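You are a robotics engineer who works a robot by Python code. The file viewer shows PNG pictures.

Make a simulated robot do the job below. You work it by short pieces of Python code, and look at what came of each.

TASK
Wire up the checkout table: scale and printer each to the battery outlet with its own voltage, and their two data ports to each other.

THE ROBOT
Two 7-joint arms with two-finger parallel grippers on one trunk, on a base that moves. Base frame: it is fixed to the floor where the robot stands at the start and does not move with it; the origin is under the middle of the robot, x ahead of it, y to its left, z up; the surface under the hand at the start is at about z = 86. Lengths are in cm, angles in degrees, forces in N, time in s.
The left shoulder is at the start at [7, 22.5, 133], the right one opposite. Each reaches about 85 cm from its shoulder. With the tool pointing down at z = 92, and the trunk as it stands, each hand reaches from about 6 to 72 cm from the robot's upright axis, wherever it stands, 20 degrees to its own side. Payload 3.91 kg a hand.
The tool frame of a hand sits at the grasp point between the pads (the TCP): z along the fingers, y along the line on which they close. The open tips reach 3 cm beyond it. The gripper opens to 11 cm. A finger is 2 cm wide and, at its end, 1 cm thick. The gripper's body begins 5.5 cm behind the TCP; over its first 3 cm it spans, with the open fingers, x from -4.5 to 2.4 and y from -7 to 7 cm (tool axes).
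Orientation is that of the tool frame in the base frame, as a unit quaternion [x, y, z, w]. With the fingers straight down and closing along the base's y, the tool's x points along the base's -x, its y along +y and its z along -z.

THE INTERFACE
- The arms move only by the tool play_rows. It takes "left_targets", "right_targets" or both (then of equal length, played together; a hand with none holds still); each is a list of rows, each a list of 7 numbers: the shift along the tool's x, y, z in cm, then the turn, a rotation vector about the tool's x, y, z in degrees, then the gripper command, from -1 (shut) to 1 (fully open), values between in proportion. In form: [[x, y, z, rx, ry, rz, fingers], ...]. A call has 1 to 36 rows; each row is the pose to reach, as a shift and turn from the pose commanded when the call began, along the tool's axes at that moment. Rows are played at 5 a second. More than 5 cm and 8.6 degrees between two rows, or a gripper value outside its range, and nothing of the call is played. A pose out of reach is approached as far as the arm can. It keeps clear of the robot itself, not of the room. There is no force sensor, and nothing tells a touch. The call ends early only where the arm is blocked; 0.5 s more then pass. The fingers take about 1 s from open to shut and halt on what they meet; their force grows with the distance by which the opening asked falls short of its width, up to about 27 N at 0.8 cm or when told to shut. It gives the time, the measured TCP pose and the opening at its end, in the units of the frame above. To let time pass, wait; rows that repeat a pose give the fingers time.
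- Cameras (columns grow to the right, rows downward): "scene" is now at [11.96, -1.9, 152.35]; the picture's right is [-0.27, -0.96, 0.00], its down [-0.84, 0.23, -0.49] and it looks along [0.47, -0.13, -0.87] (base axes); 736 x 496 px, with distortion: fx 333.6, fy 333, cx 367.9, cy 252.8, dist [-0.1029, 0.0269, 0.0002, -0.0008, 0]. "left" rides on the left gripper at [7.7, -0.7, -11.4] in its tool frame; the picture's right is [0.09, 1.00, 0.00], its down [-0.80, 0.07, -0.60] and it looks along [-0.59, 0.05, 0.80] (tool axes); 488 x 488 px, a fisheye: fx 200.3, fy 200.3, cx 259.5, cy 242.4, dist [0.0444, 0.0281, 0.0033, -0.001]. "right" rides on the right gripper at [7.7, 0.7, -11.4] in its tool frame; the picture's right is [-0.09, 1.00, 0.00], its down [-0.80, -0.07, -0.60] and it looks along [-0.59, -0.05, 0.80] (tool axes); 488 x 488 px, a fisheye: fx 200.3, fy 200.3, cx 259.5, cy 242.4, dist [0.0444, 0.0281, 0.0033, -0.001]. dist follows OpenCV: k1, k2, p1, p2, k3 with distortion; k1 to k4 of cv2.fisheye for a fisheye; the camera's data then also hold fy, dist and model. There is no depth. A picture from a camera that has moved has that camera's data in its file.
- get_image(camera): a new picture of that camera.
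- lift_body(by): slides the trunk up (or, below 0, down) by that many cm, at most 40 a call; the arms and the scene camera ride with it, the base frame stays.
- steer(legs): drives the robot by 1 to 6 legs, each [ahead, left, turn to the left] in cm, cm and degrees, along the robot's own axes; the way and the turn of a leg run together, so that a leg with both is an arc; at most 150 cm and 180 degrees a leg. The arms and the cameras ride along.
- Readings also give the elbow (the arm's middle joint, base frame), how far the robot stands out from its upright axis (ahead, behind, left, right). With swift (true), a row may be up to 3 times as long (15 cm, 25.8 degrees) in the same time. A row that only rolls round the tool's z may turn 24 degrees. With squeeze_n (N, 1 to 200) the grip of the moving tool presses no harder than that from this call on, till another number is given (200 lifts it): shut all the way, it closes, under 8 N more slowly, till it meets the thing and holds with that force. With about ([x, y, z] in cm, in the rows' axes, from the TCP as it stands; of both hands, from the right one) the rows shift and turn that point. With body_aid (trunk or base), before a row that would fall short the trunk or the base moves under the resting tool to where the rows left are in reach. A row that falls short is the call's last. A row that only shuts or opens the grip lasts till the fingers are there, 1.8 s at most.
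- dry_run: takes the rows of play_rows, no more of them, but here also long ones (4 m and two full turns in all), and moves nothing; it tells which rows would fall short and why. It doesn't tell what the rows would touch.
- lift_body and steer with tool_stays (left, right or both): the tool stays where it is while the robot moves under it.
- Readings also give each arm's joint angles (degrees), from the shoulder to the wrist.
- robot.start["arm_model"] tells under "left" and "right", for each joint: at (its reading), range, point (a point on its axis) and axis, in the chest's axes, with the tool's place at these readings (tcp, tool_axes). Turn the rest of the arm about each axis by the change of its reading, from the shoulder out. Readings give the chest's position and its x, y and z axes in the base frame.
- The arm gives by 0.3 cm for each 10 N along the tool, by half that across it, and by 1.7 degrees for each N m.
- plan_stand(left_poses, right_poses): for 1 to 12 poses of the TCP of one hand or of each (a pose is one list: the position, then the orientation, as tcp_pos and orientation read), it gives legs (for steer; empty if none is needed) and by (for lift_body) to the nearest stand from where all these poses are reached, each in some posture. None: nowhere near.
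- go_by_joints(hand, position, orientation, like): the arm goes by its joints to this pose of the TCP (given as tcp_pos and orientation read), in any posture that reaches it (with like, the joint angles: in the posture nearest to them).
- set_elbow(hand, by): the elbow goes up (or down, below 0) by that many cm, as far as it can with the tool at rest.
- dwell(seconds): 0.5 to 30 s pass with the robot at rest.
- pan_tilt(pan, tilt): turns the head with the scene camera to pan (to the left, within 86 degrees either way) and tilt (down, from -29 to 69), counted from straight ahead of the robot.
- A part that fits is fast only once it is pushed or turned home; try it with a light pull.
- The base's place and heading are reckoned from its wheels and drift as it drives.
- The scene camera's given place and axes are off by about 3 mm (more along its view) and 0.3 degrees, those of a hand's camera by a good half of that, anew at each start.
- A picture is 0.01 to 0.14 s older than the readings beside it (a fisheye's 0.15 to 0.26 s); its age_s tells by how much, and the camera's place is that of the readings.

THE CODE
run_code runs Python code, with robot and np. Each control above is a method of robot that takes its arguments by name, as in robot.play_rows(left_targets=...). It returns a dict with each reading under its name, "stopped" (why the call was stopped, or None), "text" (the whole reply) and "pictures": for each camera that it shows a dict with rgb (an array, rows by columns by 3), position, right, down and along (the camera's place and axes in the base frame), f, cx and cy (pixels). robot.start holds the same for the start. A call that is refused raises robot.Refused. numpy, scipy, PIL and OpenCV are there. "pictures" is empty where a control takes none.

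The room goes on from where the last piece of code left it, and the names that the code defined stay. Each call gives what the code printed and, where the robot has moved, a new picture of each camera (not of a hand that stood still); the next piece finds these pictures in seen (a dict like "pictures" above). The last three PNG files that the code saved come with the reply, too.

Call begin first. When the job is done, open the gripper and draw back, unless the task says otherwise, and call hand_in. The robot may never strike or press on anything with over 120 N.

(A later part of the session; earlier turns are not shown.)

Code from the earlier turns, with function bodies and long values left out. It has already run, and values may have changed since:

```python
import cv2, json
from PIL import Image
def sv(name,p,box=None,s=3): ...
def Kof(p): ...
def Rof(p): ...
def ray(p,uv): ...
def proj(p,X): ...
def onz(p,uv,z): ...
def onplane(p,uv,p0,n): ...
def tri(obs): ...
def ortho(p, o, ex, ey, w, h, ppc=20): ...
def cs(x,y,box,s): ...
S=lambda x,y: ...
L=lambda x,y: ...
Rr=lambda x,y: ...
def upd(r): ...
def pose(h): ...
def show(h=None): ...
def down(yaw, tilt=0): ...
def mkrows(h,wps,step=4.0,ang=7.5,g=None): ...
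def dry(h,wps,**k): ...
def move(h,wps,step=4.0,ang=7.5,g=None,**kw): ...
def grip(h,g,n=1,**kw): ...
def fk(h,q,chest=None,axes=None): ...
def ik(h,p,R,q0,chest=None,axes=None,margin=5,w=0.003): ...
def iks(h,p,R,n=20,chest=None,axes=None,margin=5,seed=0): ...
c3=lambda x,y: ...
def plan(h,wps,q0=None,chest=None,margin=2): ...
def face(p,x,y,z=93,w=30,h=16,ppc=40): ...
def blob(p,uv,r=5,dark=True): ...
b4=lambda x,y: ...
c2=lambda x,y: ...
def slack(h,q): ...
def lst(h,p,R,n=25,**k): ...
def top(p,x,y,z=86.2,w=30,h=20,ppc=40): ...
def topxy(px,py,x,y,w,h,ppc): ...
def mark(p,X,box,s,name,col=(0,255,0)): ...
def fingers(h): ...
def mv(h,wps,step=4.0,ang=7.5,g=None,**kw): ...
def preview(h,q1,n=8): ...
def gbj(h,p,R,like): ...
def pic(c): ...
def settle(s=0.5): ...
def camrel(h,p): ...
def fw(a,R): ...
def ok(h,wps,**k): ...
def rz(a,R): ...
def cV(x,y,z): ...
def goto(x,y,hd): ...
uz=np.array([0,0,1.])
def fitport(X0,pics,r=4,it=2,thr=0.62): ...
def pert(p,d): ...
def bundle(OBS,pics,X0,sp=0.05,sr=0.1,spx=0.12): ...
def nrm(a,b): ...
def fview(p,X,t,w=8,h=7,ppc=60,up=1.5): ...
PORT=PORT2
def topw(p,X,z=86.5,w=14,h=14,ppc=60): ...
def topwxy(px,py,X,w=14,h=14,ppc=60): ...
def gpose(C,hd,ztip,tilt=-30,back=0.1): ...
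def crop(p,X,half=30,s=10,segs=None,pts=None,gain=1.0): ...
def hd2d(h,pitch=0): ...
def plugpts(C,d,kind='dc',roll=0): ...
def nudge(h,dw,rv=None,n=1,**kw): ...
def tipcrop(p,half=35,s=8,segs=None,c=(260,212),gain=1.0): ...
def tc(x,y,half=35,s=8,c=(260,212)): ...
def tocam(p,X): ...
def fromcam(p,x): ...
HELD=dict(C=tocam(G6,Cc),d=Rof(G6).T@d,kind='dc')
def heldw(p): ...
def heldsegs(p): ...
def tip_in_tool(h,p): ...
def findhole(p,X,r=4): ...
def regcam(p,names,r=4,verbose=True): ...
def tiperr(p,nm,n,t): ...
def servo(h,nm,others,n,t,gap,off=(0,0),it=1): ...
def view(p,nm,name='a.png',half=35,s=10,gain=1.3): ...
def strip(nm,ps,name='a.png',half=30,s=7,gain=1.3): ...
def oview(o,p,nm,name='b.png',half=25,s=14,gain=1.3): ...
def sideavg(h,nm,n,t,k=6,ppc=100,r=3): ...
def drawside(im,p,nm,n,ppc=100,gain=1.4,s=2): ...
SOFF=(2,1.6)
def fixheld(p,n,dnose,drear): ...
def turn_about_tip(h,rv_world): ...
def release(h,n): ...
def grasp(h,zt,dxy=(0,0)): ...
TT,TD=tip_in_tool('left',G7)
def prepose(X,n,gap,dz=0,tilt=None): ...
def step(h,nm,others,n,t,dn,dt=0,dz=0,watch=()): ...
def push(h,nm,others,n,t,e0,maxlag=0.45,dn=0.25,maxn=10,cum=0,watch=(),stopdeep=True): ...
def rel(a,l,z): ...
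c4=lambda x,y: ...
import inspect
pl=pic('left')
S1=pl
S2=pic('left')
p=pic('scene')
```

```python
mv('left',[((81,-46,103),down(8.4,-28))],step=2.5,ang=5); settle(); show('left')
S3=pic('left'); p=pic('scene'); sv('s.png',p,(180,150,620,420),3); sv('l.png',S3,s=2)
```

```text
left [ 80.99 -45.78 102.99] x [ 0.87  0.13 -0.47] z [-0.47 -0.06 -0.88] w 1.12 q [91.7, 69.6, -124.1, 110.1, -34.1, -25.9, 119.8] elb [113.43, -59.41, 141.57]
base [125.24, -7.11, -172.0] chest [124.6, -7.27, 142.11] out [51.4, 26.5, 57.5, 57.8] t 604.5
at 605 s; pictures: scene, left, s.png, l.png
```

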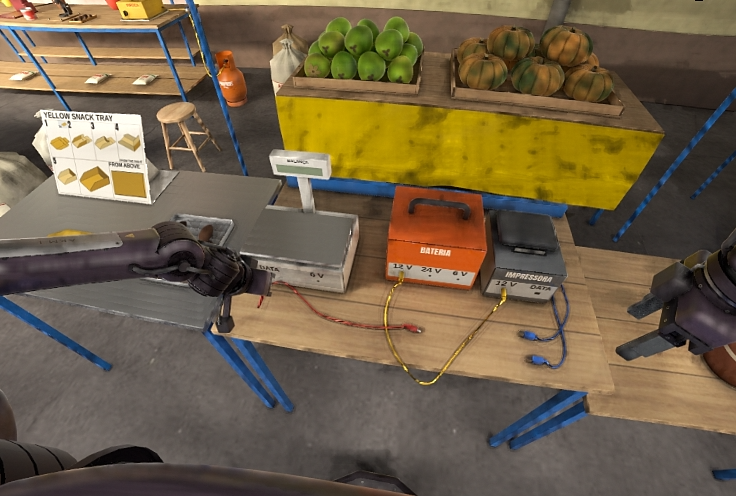

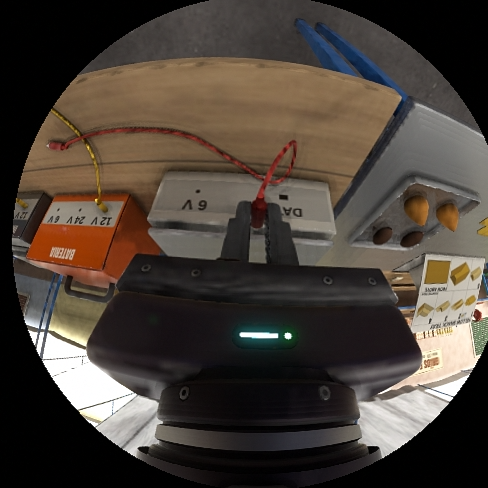

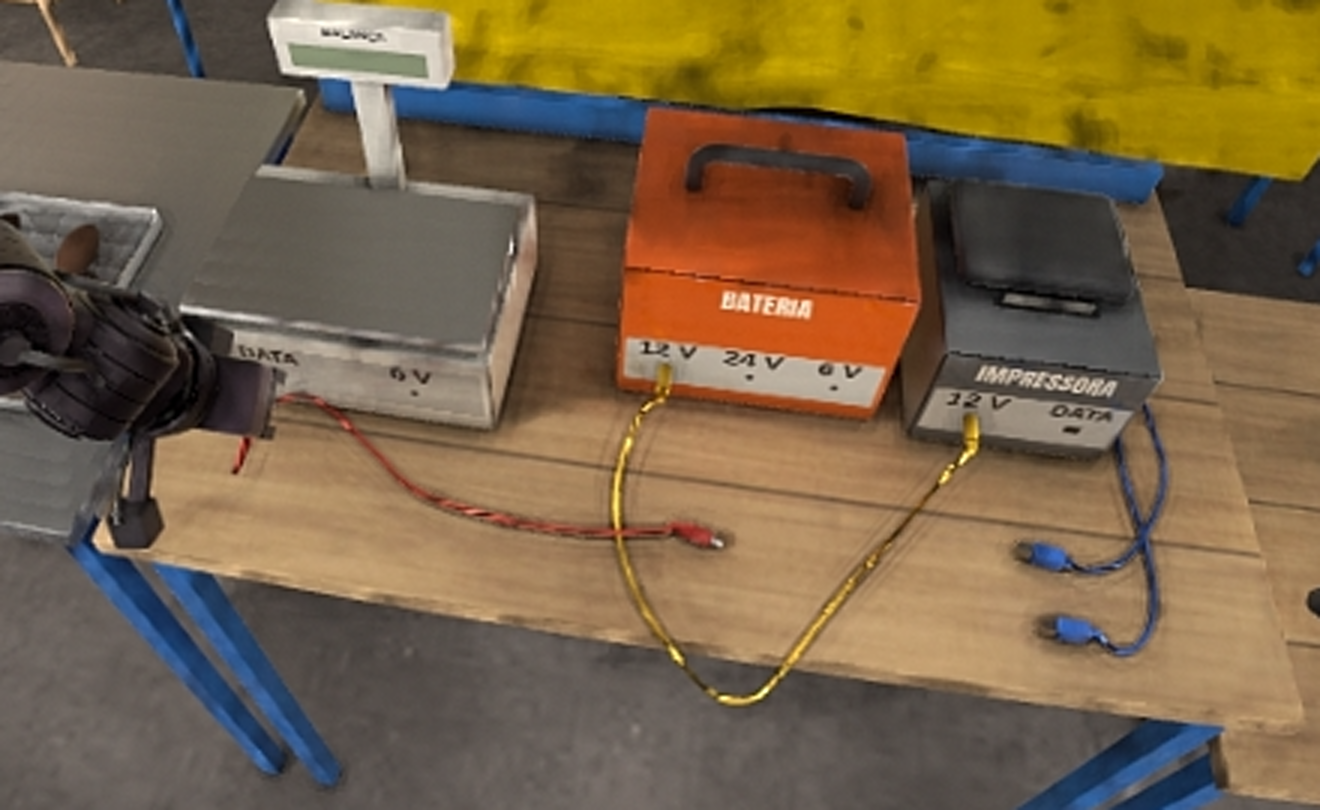

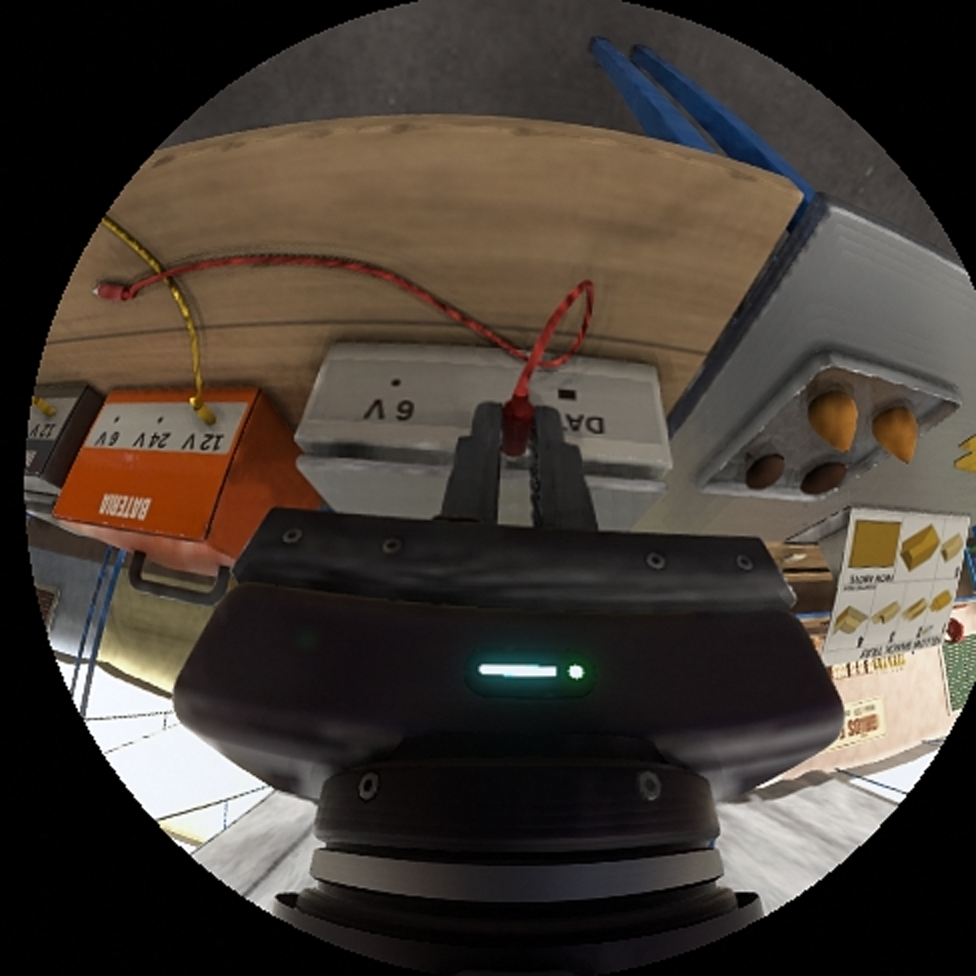

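```python
G={'s6':[(S1,(809/3,173/3)),(S2,(486/2,253/2)),(S3,(396/2,382/2))],'sd':[(S1,(1058/3,172/3)),(S2,(659/2,260/2)),(S3,(567/2,394/2))]}
OB={k:[(p_,np.array(blob(p_,uv,4 if k=='s6' else 5))) for p_,uv in v] for k,v in G.items()}
for k in OB: 
    X,e=tri(OB[k]); print(k,X,e,[c for _,c in OB[k]]); PORT[k]=X
print(nrm(PORT['sd'],PORT['s6']))
mv('left',[((80,-45,96),down(8.4,-25))],step=2,ang=5); settle(); show('left')
S4=pic('left'); p=pic('scene'); sv('s.png',p,(180,150,620,420),3); sv('l.png',S4,s=2)
```

```text
s6 [ 68.73 -38.29  90.67] [0.22, 0.16, 0.33] [array([269.3 ,  57.12]), array([242.56, 126.57]), array([197.51, 190.95])]
sd [ 70.44 -51.01  90.48] [0.46, 0.05, 0.51] [array([352.4 ,  56.83]), array([328.93, 129.93]), array([283.02, 196.75])]
(array([0.99, 0.13, 0.  ]), array([-0.13,  0.99,  0.  ]))
left [ 80.07 -45.29  95.99] x [ 0.9   0.13 -0.42] z [-0.42 -0.07 -0.91] w 1.12 q [81.5, 60.3, -122.7, 99.2, -29.0, -24.4, 120.2] elb [109.26, -57.58, 138.31]
base [125.24, -7.11, -172.0] chest [124.48, -7.21, 141.81] out [52.1, 26.5, 55.3, 57.8] t 606.8
at 607 s; pictures: scene, left, s.png, l.png
```

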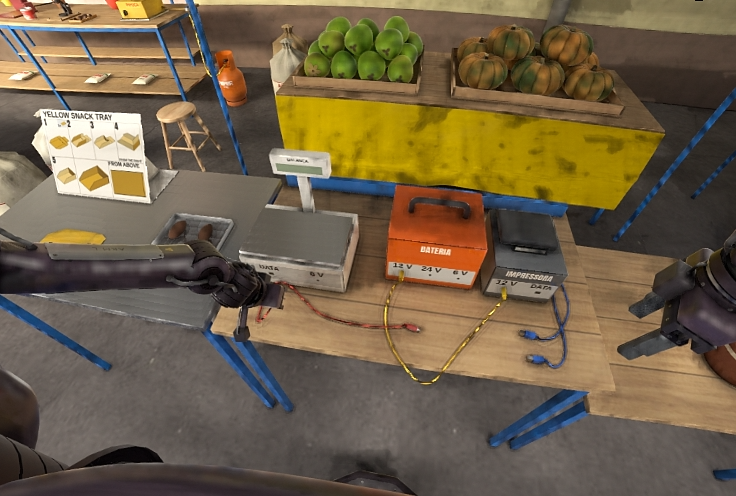

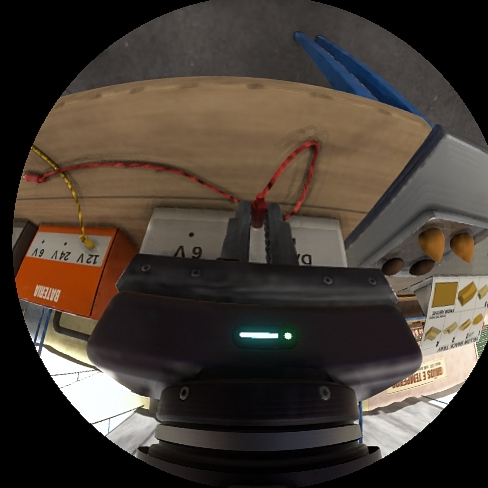

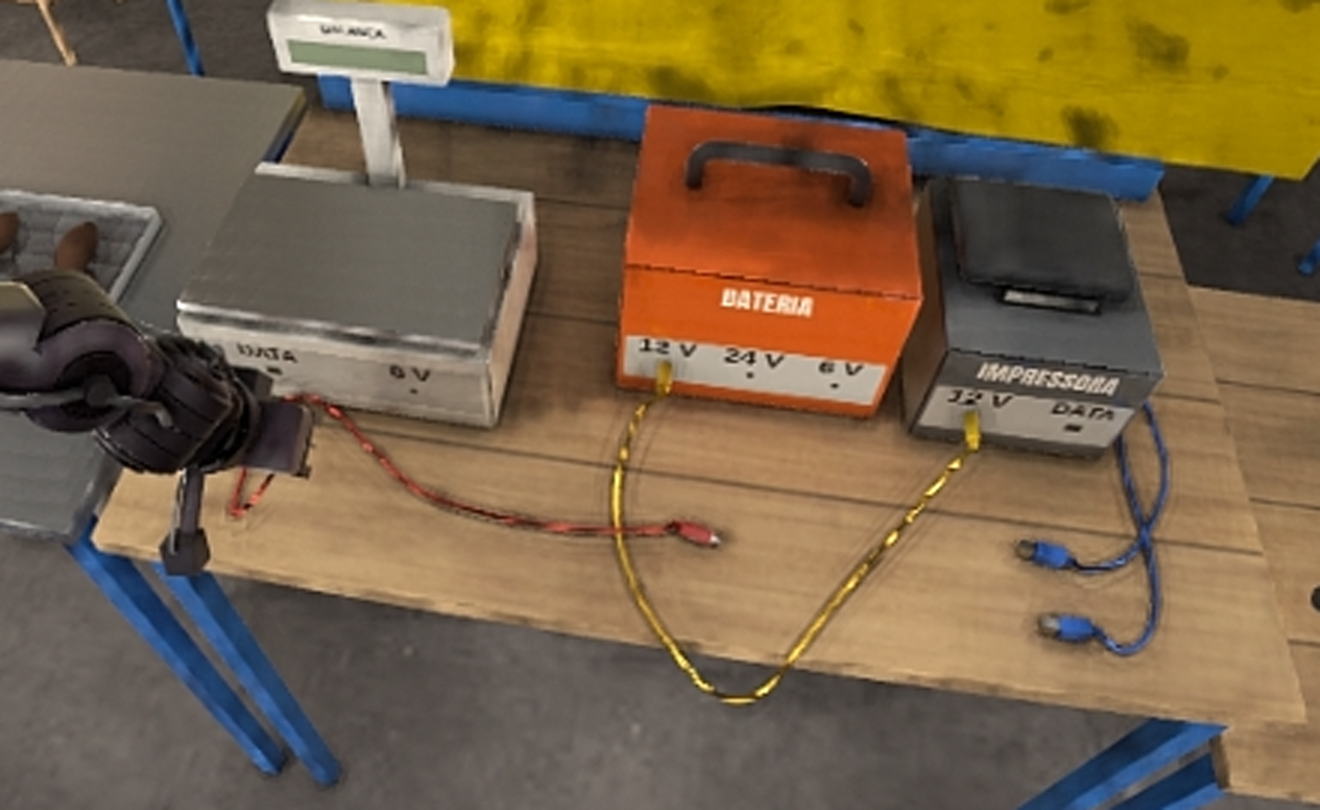

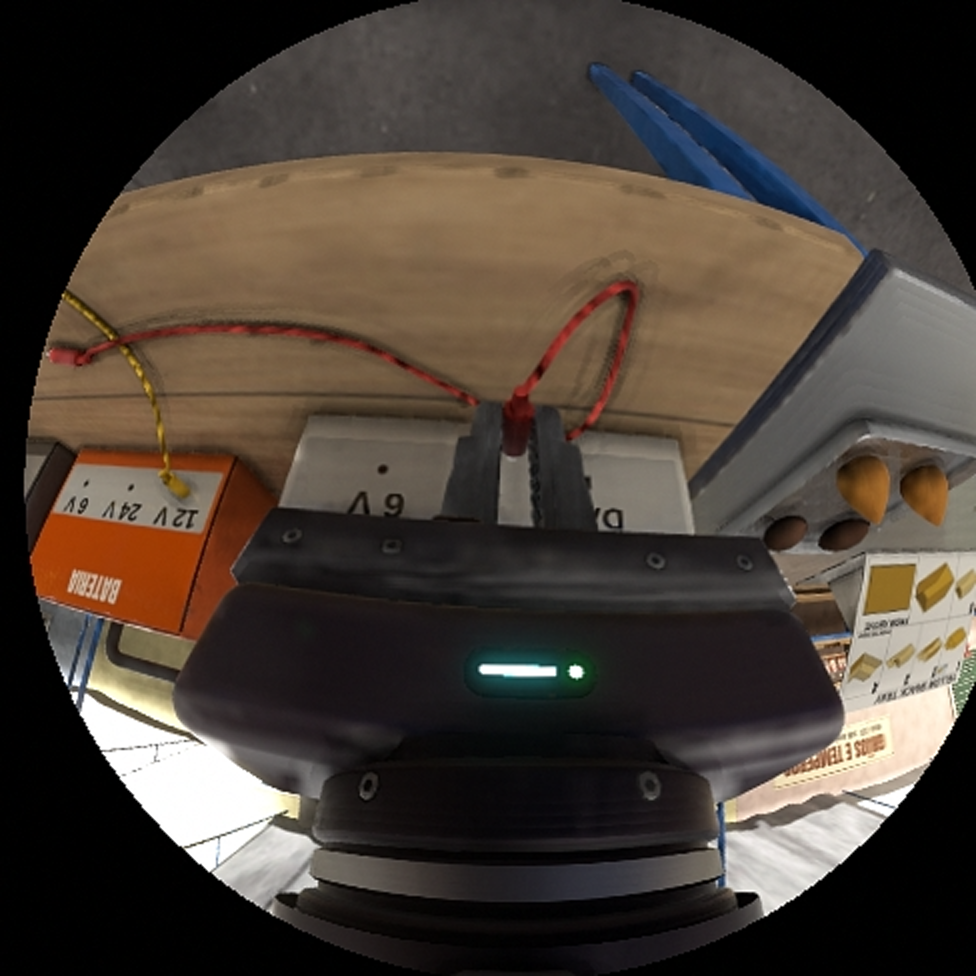

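```python
SP=[S1,S2,S3,S4]
for P_ in [(78,-41,99),(77.5,-42.5,95.5),(76,-37,97.5),(76,-32,96)]:
    mv('left',[(P_,down(8.4,-25))],step=2,ang=5); settle(); SP.append(pic('left'))
Image.fromarray(np.vstack([np.hstack([q['rgb'][60:300,60:460] for q in SP[4:6]]),np.hstack([q['rgb'][60:300,60:460] for q in SP[6:8]])])).resize((1600,960),Image.BICUBIC).save('a.png')
for q in SP:
    print([ (k,np.round(findhole(q,PORT[k],4 if k=='s6' else 6)[0]-proj(q,PORT[k]),1),np.round(findhole(q,PORT[k],4 if k=='s6' else 6)[1],2)) for k in ('s6','sd')])
```

```text
[('s6', array([0.1, 0.2]), array([0.94, 0.15])), ('sd', array([0.4, 0.1]), array([0.3 , 0.15]))]
[('s6', array([ 0.1, -0.1]), array([0.96, 0.13])), ('sd', array([-0.,  0.]), array([0.94, 0.1 ]))]
[('s6', array([-0.3, -0.1]), array([0.97, 0.12])), ('sd', array([-0.5, -0.2]), array([0.41, 0.08]))]
[('s6', array([ 0.9, -1.7]), array([0.98, 0.13])), ('sd', array([-0.3,  1.7]), array([0.88, 0.4 ]))]
[('s6', array([ 1. , -1.3]), array([0.99, 0.12])), ('sd', array([ 0.4, -1.1]), array([0.8 , 0.11]))]
[('s6', array([ 1.5, -1.2]), array([0.96, 0.18])), ('sd', array([ 1. , -0.9]), array([0.95, 0.1 ]))]
[('s6', array([ 1.9, -2.3]), array([0.52, 0.52])), ('sd', array([-0.3, -0.4]), array([0.82, 0.14]))]
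[('s6', array([-1.1, -1.5]), array([0.95, 0.1 ])), ('sd', array([-0.7, -0.8]), array([0.93, 0.13]))]
at 613 s; pictures: scene, left, a.png
```

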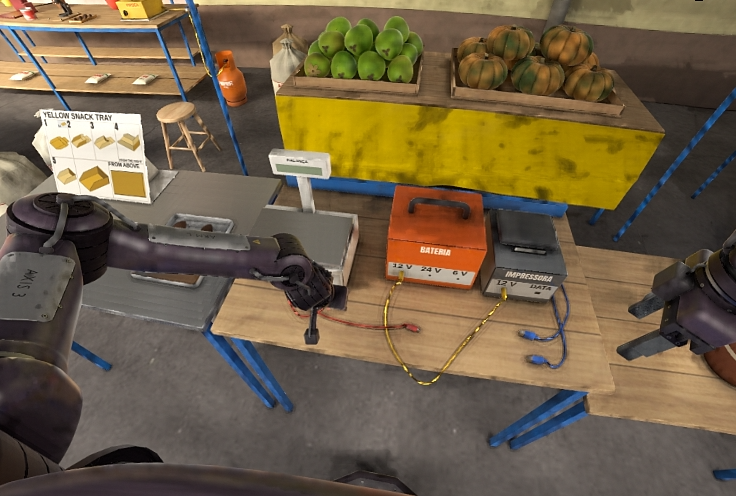

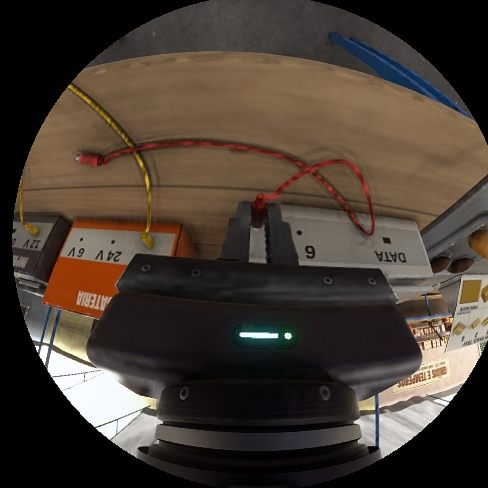

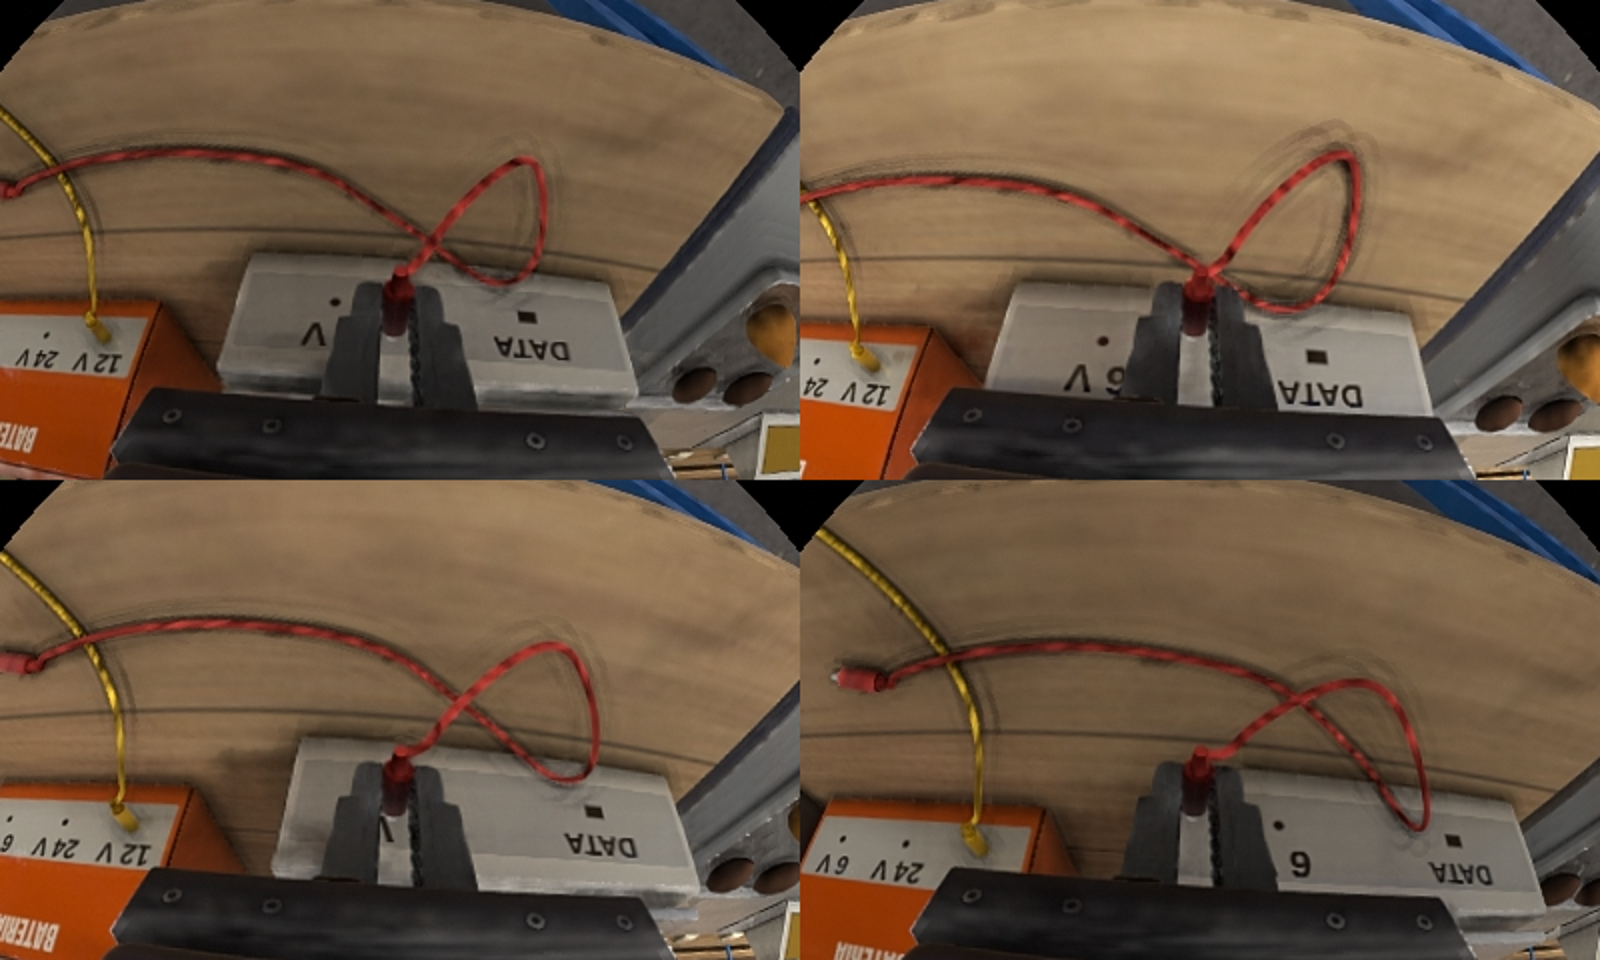

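```python
PORT_OLD={k:v.copy() for k,v in PORT.items()}
# battery holes: initial guess from S2, S4, SP[7]
gb={'b24':[(SP[1],(229/2,331/2)),(SP[3],(131/2,488/2)),(SP[7],(112,239))],'b6':[(SP[1],(183/2,340/2)),(SP[3],(86/2,484/2)),(SP[7],(81,237))]}
for k,v in gb.items():
    X,e=tri([(p_,np.array(blob(p_,uv,3))) for p_,uv in v]); print(k,X,e); PORT[k]=X
def collect(names,pics,rr={'sd':6,'pd':6},amin=0.75,bmax=0.45):
    OBS={}
    for k in names:
        OBS[k]=[]
        for q in pics:
            uv=proj(q,PORT[k])
            if np.hypot(uv[0]-259.5,uv[1]-242.4)>225: continue
            r=rr.get(k,4 if k=='s6' else 3)
            try: c,(a,b)=findhole(q,PORT[k],r)
            except Exception: continue
            if a>amin and b<bmax and np.linalg.norm(c-uv)<3.5: OBS[k].append((q,c))
        print(k,len(OBS[k]))
    return OBS
OBS=collect(['s6','sd','b24','b6'],SP)
Xs,Qs=bundle(OBS,SP,PORT); print(Xs); PORT.update(Xs)
nS,tS=nrm(PORT['sd'],PORT['s6']); print(np.degrees(np.arctan2(nS[1],nS[0])), np.linalg.norm(PORT['sd']-PORT['s6']))
nb,tb=nrm(PORT['b24'],PORT['b6']); print(np.degrees(np.arctan2(nb[1],nb[0])), np.linalg.norm(PORT['b24']-PORT['b6']))
```

```text
b24 [ 57.69 -10.59  90.29] [0.16, 0.18, 0.23]
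b6 [56.56 -3.24 90.35] [0.11, 0.11, 0.15]
s6 7
sd 6
b24 8
b6 8
rms px 0.18724385040388453
[[-0.03  0.01 -0.02 -0.04  0.01  0.06]
 [-0.01 -0.02 -0.03  0.03 -0.    0.03]
 [ 0.03 -0.09 -0.03 -0.11 -0.09  0.05]
 [ 0.03 -0.03 -0.04  0.33 -0.1   0.13]
 [-0.01  0.03  0.06 -0.07  0.09 -0.13]
 [-0.08  0.08 -0.02 -0.09  0.04 -0.07]
 [ 0.02 -0.01  0.03 -0.05  0.01 -0.05]
 [ 0.05  0.02  0.05 -0.09  0.04  0.04]]
{'s6': array([ 68.41, -38.32,  90.29]), 'sd': array([ 70.42, -51.02,  90.44]), 'b24': array([ 57.81, -10.72,  90.39]), 'b6': array([56.63, -3.35, 90.43])}
8.987933050275931 12.860249815014784
9.044843518056922 7.464553020180445
at 613 s; pictures: none, as the robot has not moved
```

```python
aS=np.radians(8.6); nS=np.array([np.cos(aS),np.sin(aS),0]); tS=np.cross(uz,nS)
TT,TD=tip_in_tool('left',SP[-1]); print(TT,TD)
P_,R_=prepose(PORT['s6'],nS,4,1.5,tilt=-24); P2,R2=prepose(PORT['s6'],nS,2.5,0,tilt=-24)
mv('left',[(P_,R_),(P2,R2)],step=1.5,ang=5); settle(); show('left')
q=pic('left'); SP.append(q); qq=regcam(q,['s6','sd','b24','b6']); tiperr(qq,'s6',nS,tS)
Image.fromarray(np.hstack([tipcrop(q,30,12,heldsegs(q),gain=1.6),tipcrop(q,30,12,gain=1.6)])).save('a.png')
```

```text
[-1.96 -0.39  3.79] [-0.92 -0.01  0.39]
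left [ 74.15 -37.91  93.  ] x [ 0.9   0.13 -0.41] z [-0.4  -0.06 -0.91] w 1.12 q [75.2, 41.3, -117.8, 84.9, -32.9, -24.2, 128.5] elb [101.32, -51.84, 135.43]
base [125.24, -7.11, -172.0] chest [124.42, -7.28, 142.32] out [56.8, 26.5, 48.8, 58.0] t 615.1
   s6 [-0.32 -0.79] 0.92 0.14 True
   sd [-0.54 -1.55] 0.86 0.11 True
   b24 [-0.05 -0.55] 0.95 0.1 True
   b6 [-0.07 -0.47] 0.95 0.14 True
gap 2.44  side 0.05  up 0.03 | yaw 0.4 pitch 0.9
at 615 s; pictures: scene, left, a.png
```

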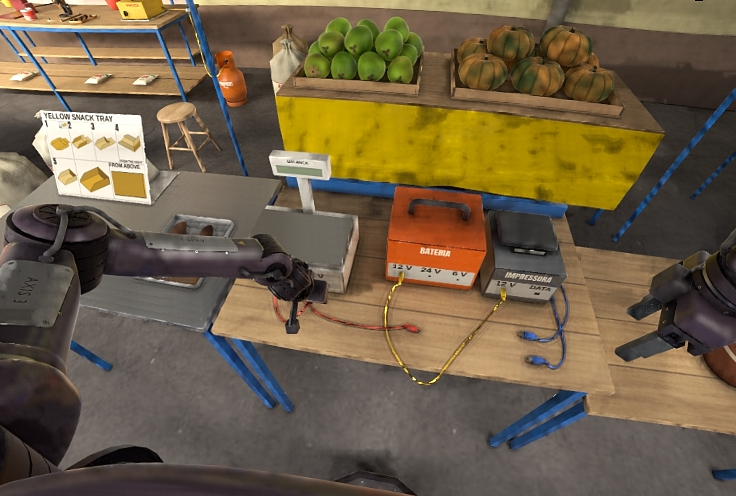

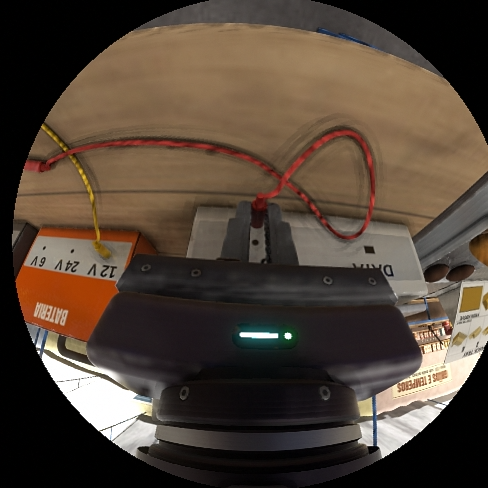

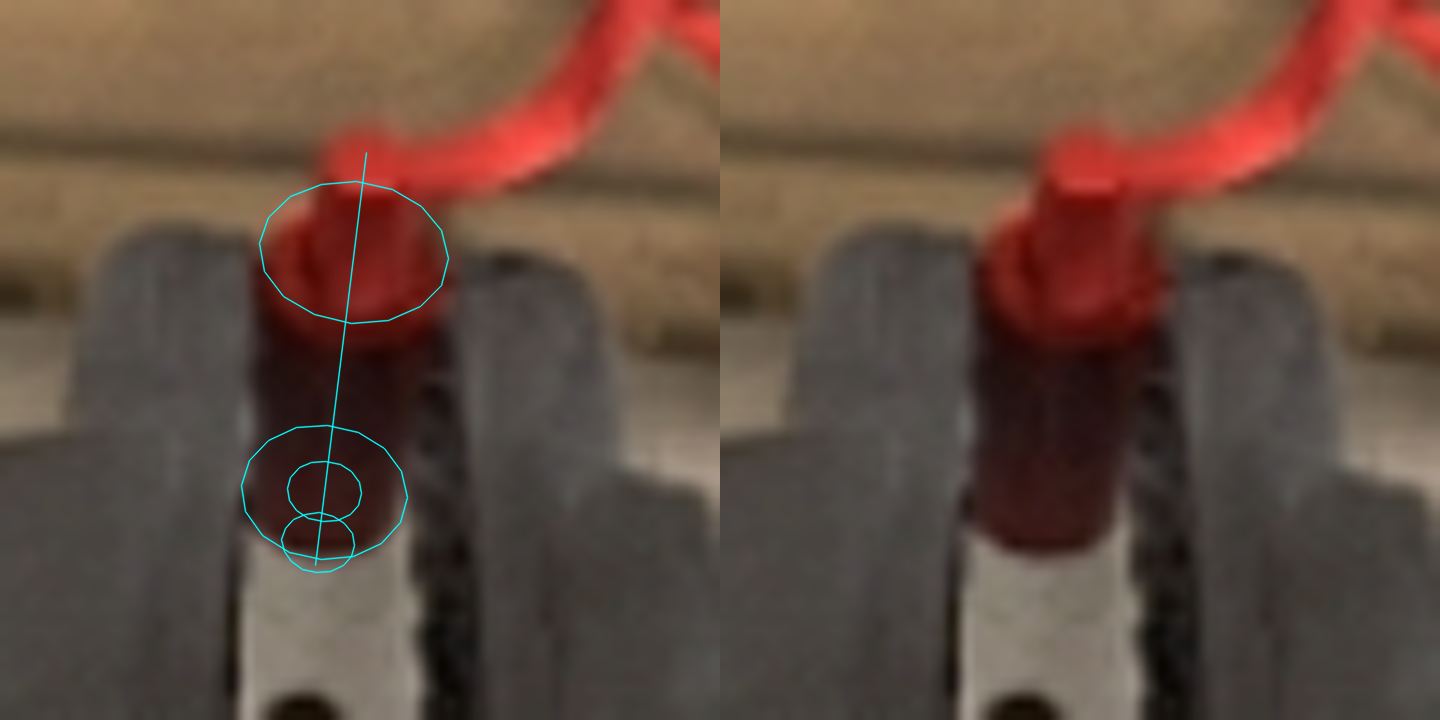

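```python
Po=PORT['s6']+9.5*nS+14*tS+2.5*uz; Ro=down(8.6+68,-42); print(Po)
print(ok('right',[((80,0,112),down(76,-30)),(Po+[0,3,10],Ro),(Po,Ro)]))
```

```text
[ 75.71 -23.06  92.79]
right hand would fall short: row 9, 10, 11, 12, 13, 14, 15 (row 9: joint 1, 2 at its end (1 is at the shoulder); short by 2.8 cm and 1.0 degrees; another posture of the arm reaches the last pose; with body_aid the robot looks for a place from which the rows are in reach)
at 615 s; pictures: scene
```

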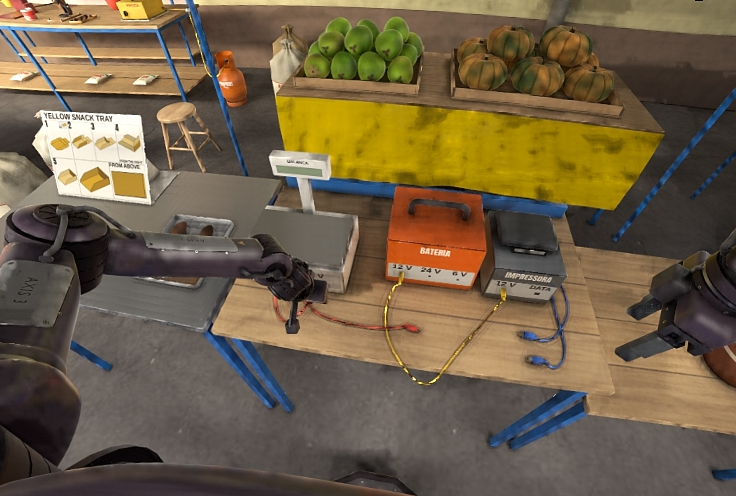

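```python
print([j['range'] for j in robot.start['arm_model']['right']['joints']] if 'joints' in robot.start['arm_model']['right'] else robot.start['arm_model']['right'].keys())
plan('right',[((80,0,112),down(76,-30)),(Po+[0,3,10],Ro),(Po,Ro)])
lst('right',Po,Ro)
```

```text
dict_keys(['at', 'range', 'point', 'axis', 'slides', 'tcp', 'tool_axes'])
[ 80   0 112] [-57. 130.  32. 122. -23.   5.  87.] 0.0 elb [ 93.87  33.3  151.94] j5 [ 83.79  12.67 134.94] j6 [ 82.3    9.22 128.45]
[ 75.71 -20.06 102.79] [-64. 145.  34. 117.  -2.  -1.  95.] 14.16 elb [ 89.3   26.71 151.92] j5 [ 82.96   7.21 132.02] j6 [ 81.84   2.22 126.54]
[ 75.71 -23.06  92.79] [-64. 145.  29. 118.   1.  -2.  92.] 23.42 elb [ 89.32  26.84 151.79] j5 [ 83.86   8.86 130.27] j6 [ 82.93   3.98 124.66]
right [ 75.71 -23.06  92.79]
   [ 38.  15. -67.  67. -35. -15.  36.] 38 [ 95.32  17.27 119.66]
   [  67.   14. -117.   70.  -11.   -1.   75.] 30 [ 87.47  15.52 129.86]
   [ 25.   7. -42.  66. -42. -28.  15.] 30 [100.58  14.4  115.84]
   [ 22.   5. -36.  65. -43. -31.  10.] 28 [101.8   13.42 115.23]
   [ 19.   1. -28.  65. -43. -36.   2.] 24 [103.66  11.68 114.5 ]
   [ 13.  -9. -13.  66. -41. -46. -16.] 14 [107.12   7.56 113.98]
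   [  9. -18.  -2.  67. -36. -53. -33.] 5 [109.51   3.76 114.55]
at 615 s; pictures: none, as the robot has not moved
```

```python
Ph=np.array([86,8,120.]); Rh=down(76,-42)
q_=plan('right',[(Po,Ro),(Po+[0,3,10],Ro),((82,-5,112),Ro),(Ph,Rh)],q0=np.array([45,15,-80,67,-30,-12,45.]))
gbj('right',Ph,Rh,q_); settle(); show('right')
print(ok('right',[((82,-5,112),Ro),(Po+[0,3,10],Ro),(Po,Ro)]))
```

```text
[ 75.71 -23.06  92.79] [ 45.  17. -79.  68. -30. -11.  45.] 0.0 elb [ 93.    17.75 121.96] j5 [ 79.03  -4.97 111.74] j6 [ 78.66 -10.69 106.91]
[ 75.71 -20.06 102.79] [ 50.  28. -74.  88. -42. -16.  56.] 0.0 elb [ 91.84  23.12 125.2 ] j5 [ 78.33  -1.78 121.5 ] j6 [ 78.66  -7.69 116.9 ]
[ 82  -5 112] [ 49.  63. -66. 123. -47.  -8.  66.] 0.0 elb [ 98.97  37.73 132.92] j5 [ 85.21  12.74 131.34] j6 [ 84.95   7.37 126.12]
[ 86.   8. 120.] [ 56.  98. -64. 137. -43.  16.  67.] 0.0 elb [112.02  43.81 144.47] j5 [ 91.95  23.97 140.01] j6 [ 89.08  20.34 134.12]
right [ 86.02   8.06 119.96] x [ 0.18  0.72 -0.67] z [-0.16 -0.65 -0.74] w 6.59 q [51.5, 99.4, -59.2, 138.3, -42.4, 16.6, 67.8] elb [112.55, 43.68, 144.85]
base [125.24, -7.11, -172.0] chest [124.49, -7.3, 142.01] out [56.8, 26.5, 48.9, 59.6] t 618.9
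every row is in reach
at 619 s; pictures: scene, right
```

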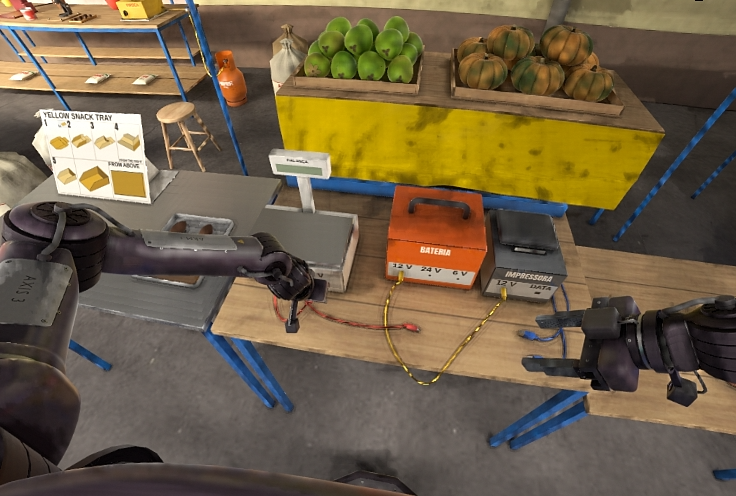

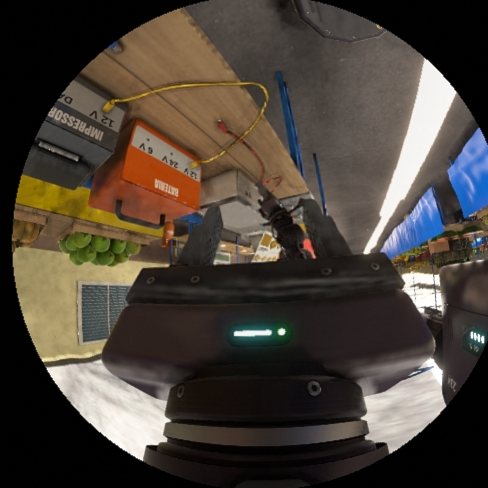

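```python
mv('right',[((82,-5,112),Ro),(Po+[0,3,10],Ro),(Po,Ro)],step=3); settle(); show('right'); show('left')
q,e=servo('left','s6',['sd','b24','b6'],nS,tS,1.5)
o=pic('right'); oview(o,q,'s6'); print(SOFF)
```

```text
right [ 75.51 -23.14  92.83] x [ 0.18  0.72 -0.67] z [-0.16 -0.65 -0.75] w 6.59 q [46.2, 17.8, -80.8, 69.7, -29.5, -11.1, 47.2] elb [92.92, 18.22, 122.37]
base [125.24, -7.11, -172.0] chest [124.45, -7.52, 142.13] out [56.8, 26.5, 49.1, 37.0] t 623.8
left [ 74.12 -37.86  92.97] x [ 0.9   0.13 -0.41] z [-0.4  -0.06 -0.91] w 1.12 q [75.8, 41.4, -118.4, 85.6, -32.9, -24.3, 129.0] elb [101.28, -52.19, 135.41]
base [125.24, -7.11, -172.0] chest [124.45, -7.52, 142.13] out [56.8, 26.5, 49.1, 37.0] t 623.8
   s6 [-0.14 -1.03] 0.26 0.17 False
   sd [ 0.82 -1.71] 0.84 0.13 True
   b24 [ 0.28 -0.45] 0.95 0.1 True
   b6 [ 1.52 -0.07] 0.62 0.62 False
gap 2.37  side -0.15  up -0.01 | yaw 0.6 pitch 0.9
   s6 [0.72 0.71] 0.82 0.18 True
   sd [-0.06 -0.07] 0.85 0.14 True
   b24 [0.47 0.29] 0.95 0.11 True
   b6 [-0.81 -2.05] 0.68 0.5 True
gap 1.56  side 0.14  up 0.06 | yaw 0.2 pitch 0.9
(2, 1.6)
at 626 s; pictures: scene, right, left, b.png
```

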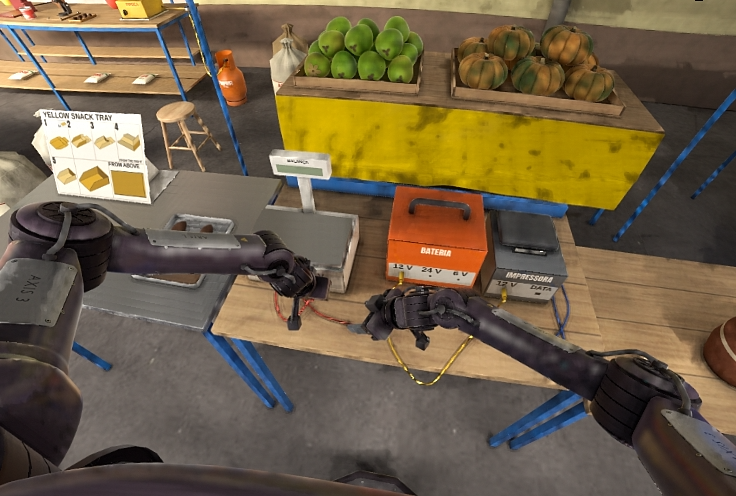

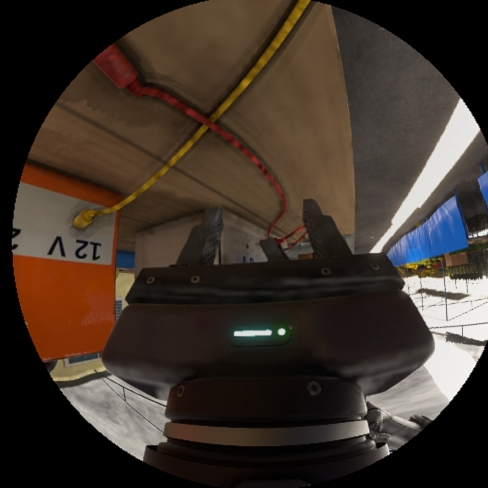

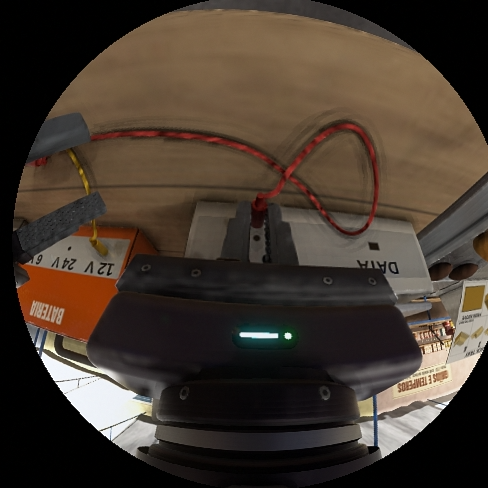

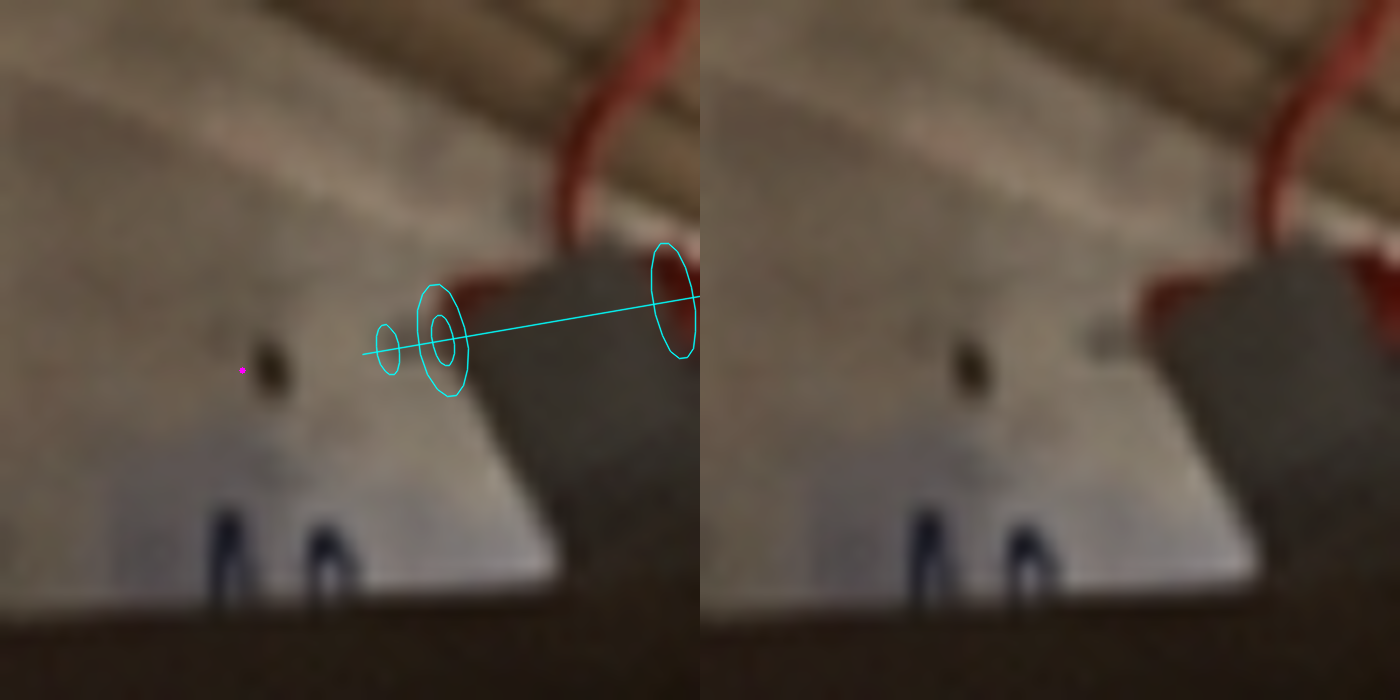

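```python
Ro2=down(8.6+70,-48)
mv('right',[(Po+[0,-1,0.6],Ro2)],step=2,ang=4); settle()
SOFF=(2,0)
av,ims=sideavg('right','s6',nS,tS,k=6)
q=regcam(pic('left'),['s6','sd','b24']); tiperr(q,'s6',nS,tS)
Image.fromarray(np.vstack([drawside(av,q,'s6',nS,gain=1.6),cv2.resize(np.clip(av*1.6,0,255).astype(np.uint8),None,fx=2,fy=2,interpolation=cv2.INTER_CUBIC)])).save('b.png')
```

```text
[ 2.46 -0.27] [3.39 1.22] [2.78 0.27] [2.11 0.33] [ 2.71 -0.2 ] [ 3.02 -0.24]    s6 [0.68 0.67] 0.83 0.14 True
   sd [-0.05 -0.11] 0.85 0.13 True
   b24 [-1.1  -2.16] 0.37 0.09 False
gap 1.63  side 0.13  up 0.04 | yaw 0.6 pitch 0.8
at 632 s; pictures: scene, right, b.png
```

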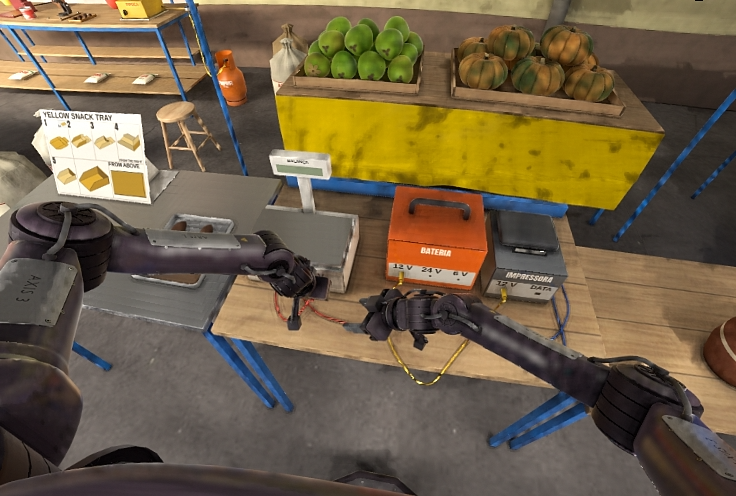

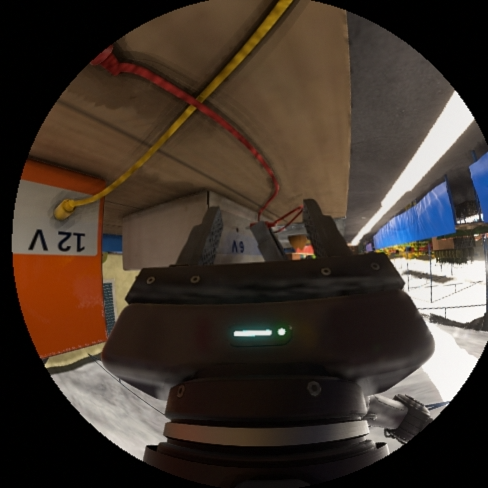

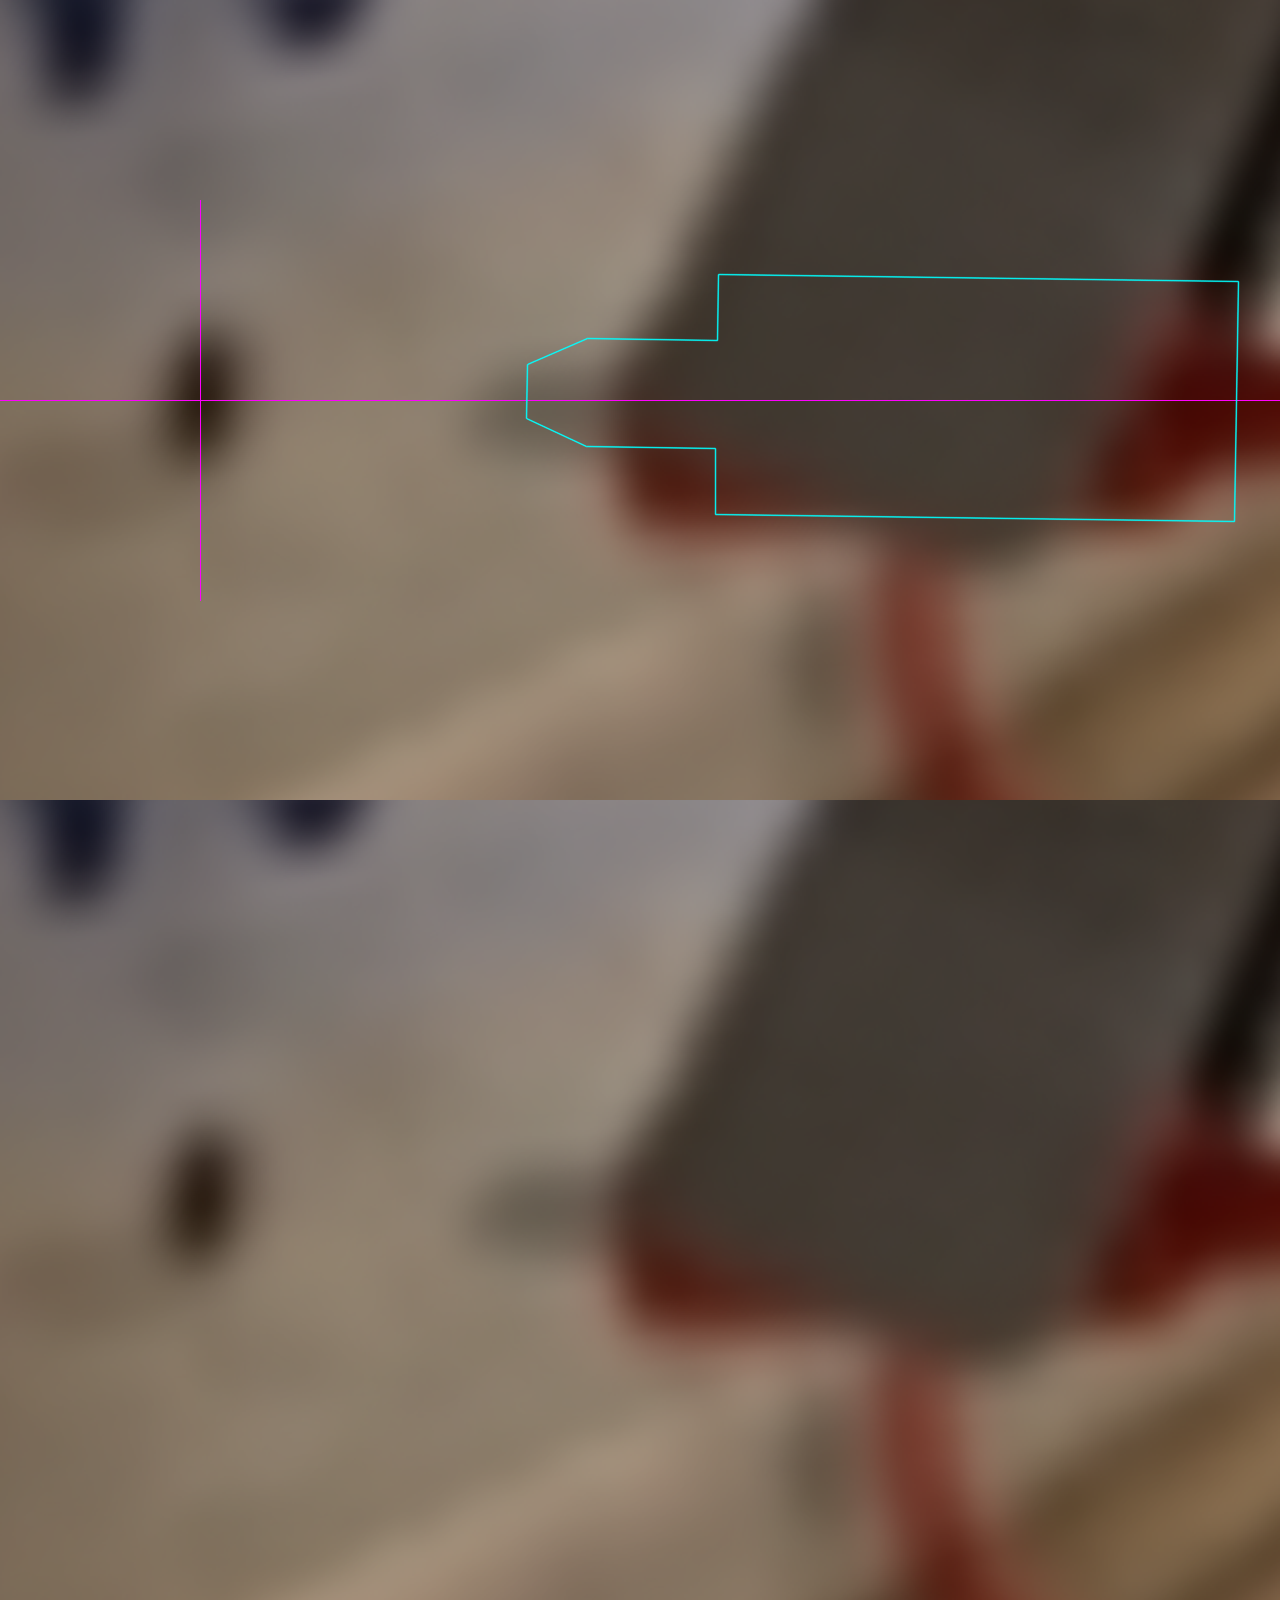

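```python
fixheld(q,nS,(-0.25,-0.07),(-0.22,-0.01))
q,e=servo('left','s6',['sd'],nS,tS,0.9)
q,e=servo('left','s6',['sd'],nS,tS,0.5)
view(q,'s6')
av,ims=sideavg('right','s6',nS,tS,k=4)
Image.fromarray(np.vstack([drawside(av,q,'s6',nS,gain=1.6),cv2.resize(np.clip(av*1.6,0,255).astype(np.uint8),None,fx=2,fy=2,interpolation=cv2.INTER_CUBIC)])).resize((960,1200)).save('b.png')
```

```text
s6 [0.65 0.65] 0.83 0.16 True
   sd [-0.05 -0.1 ] 0.85 0.14 True
gap 1.38  side 0.13  up -0.03 | yaw 0.6 pitch -0.2
   s6 [1.55 0.44] 0.82 0.11 True
   sd [ 0.16 -0.24] 0.85 0.14 True
gap 0.90  side 0.08  up 0.02 | yaw 0.6 pitch -0.2
   s6 [1.55 0.45] 0.82 0.09 True
   sd [ 0.15 -0.24] 0.84 0.14 True
gap 0.90  side 0.08  up 0.02 | yaw 0.6 pitch -0.2
   s6 [ 0.94 -0.16] 0.7 0.09 True
   sd [ 0.75 -1.15] 0.85 0.15 True
gap 0.53  side -0.03  up 0.02 | yaw 0.6 pitch -0.1
[ 3.13 -0.14] [ 2.18 -0.33] [2.72 0.23] [3.19 0.22]
at 638 s; pictures: scene, right, left, a.png, b.png
```

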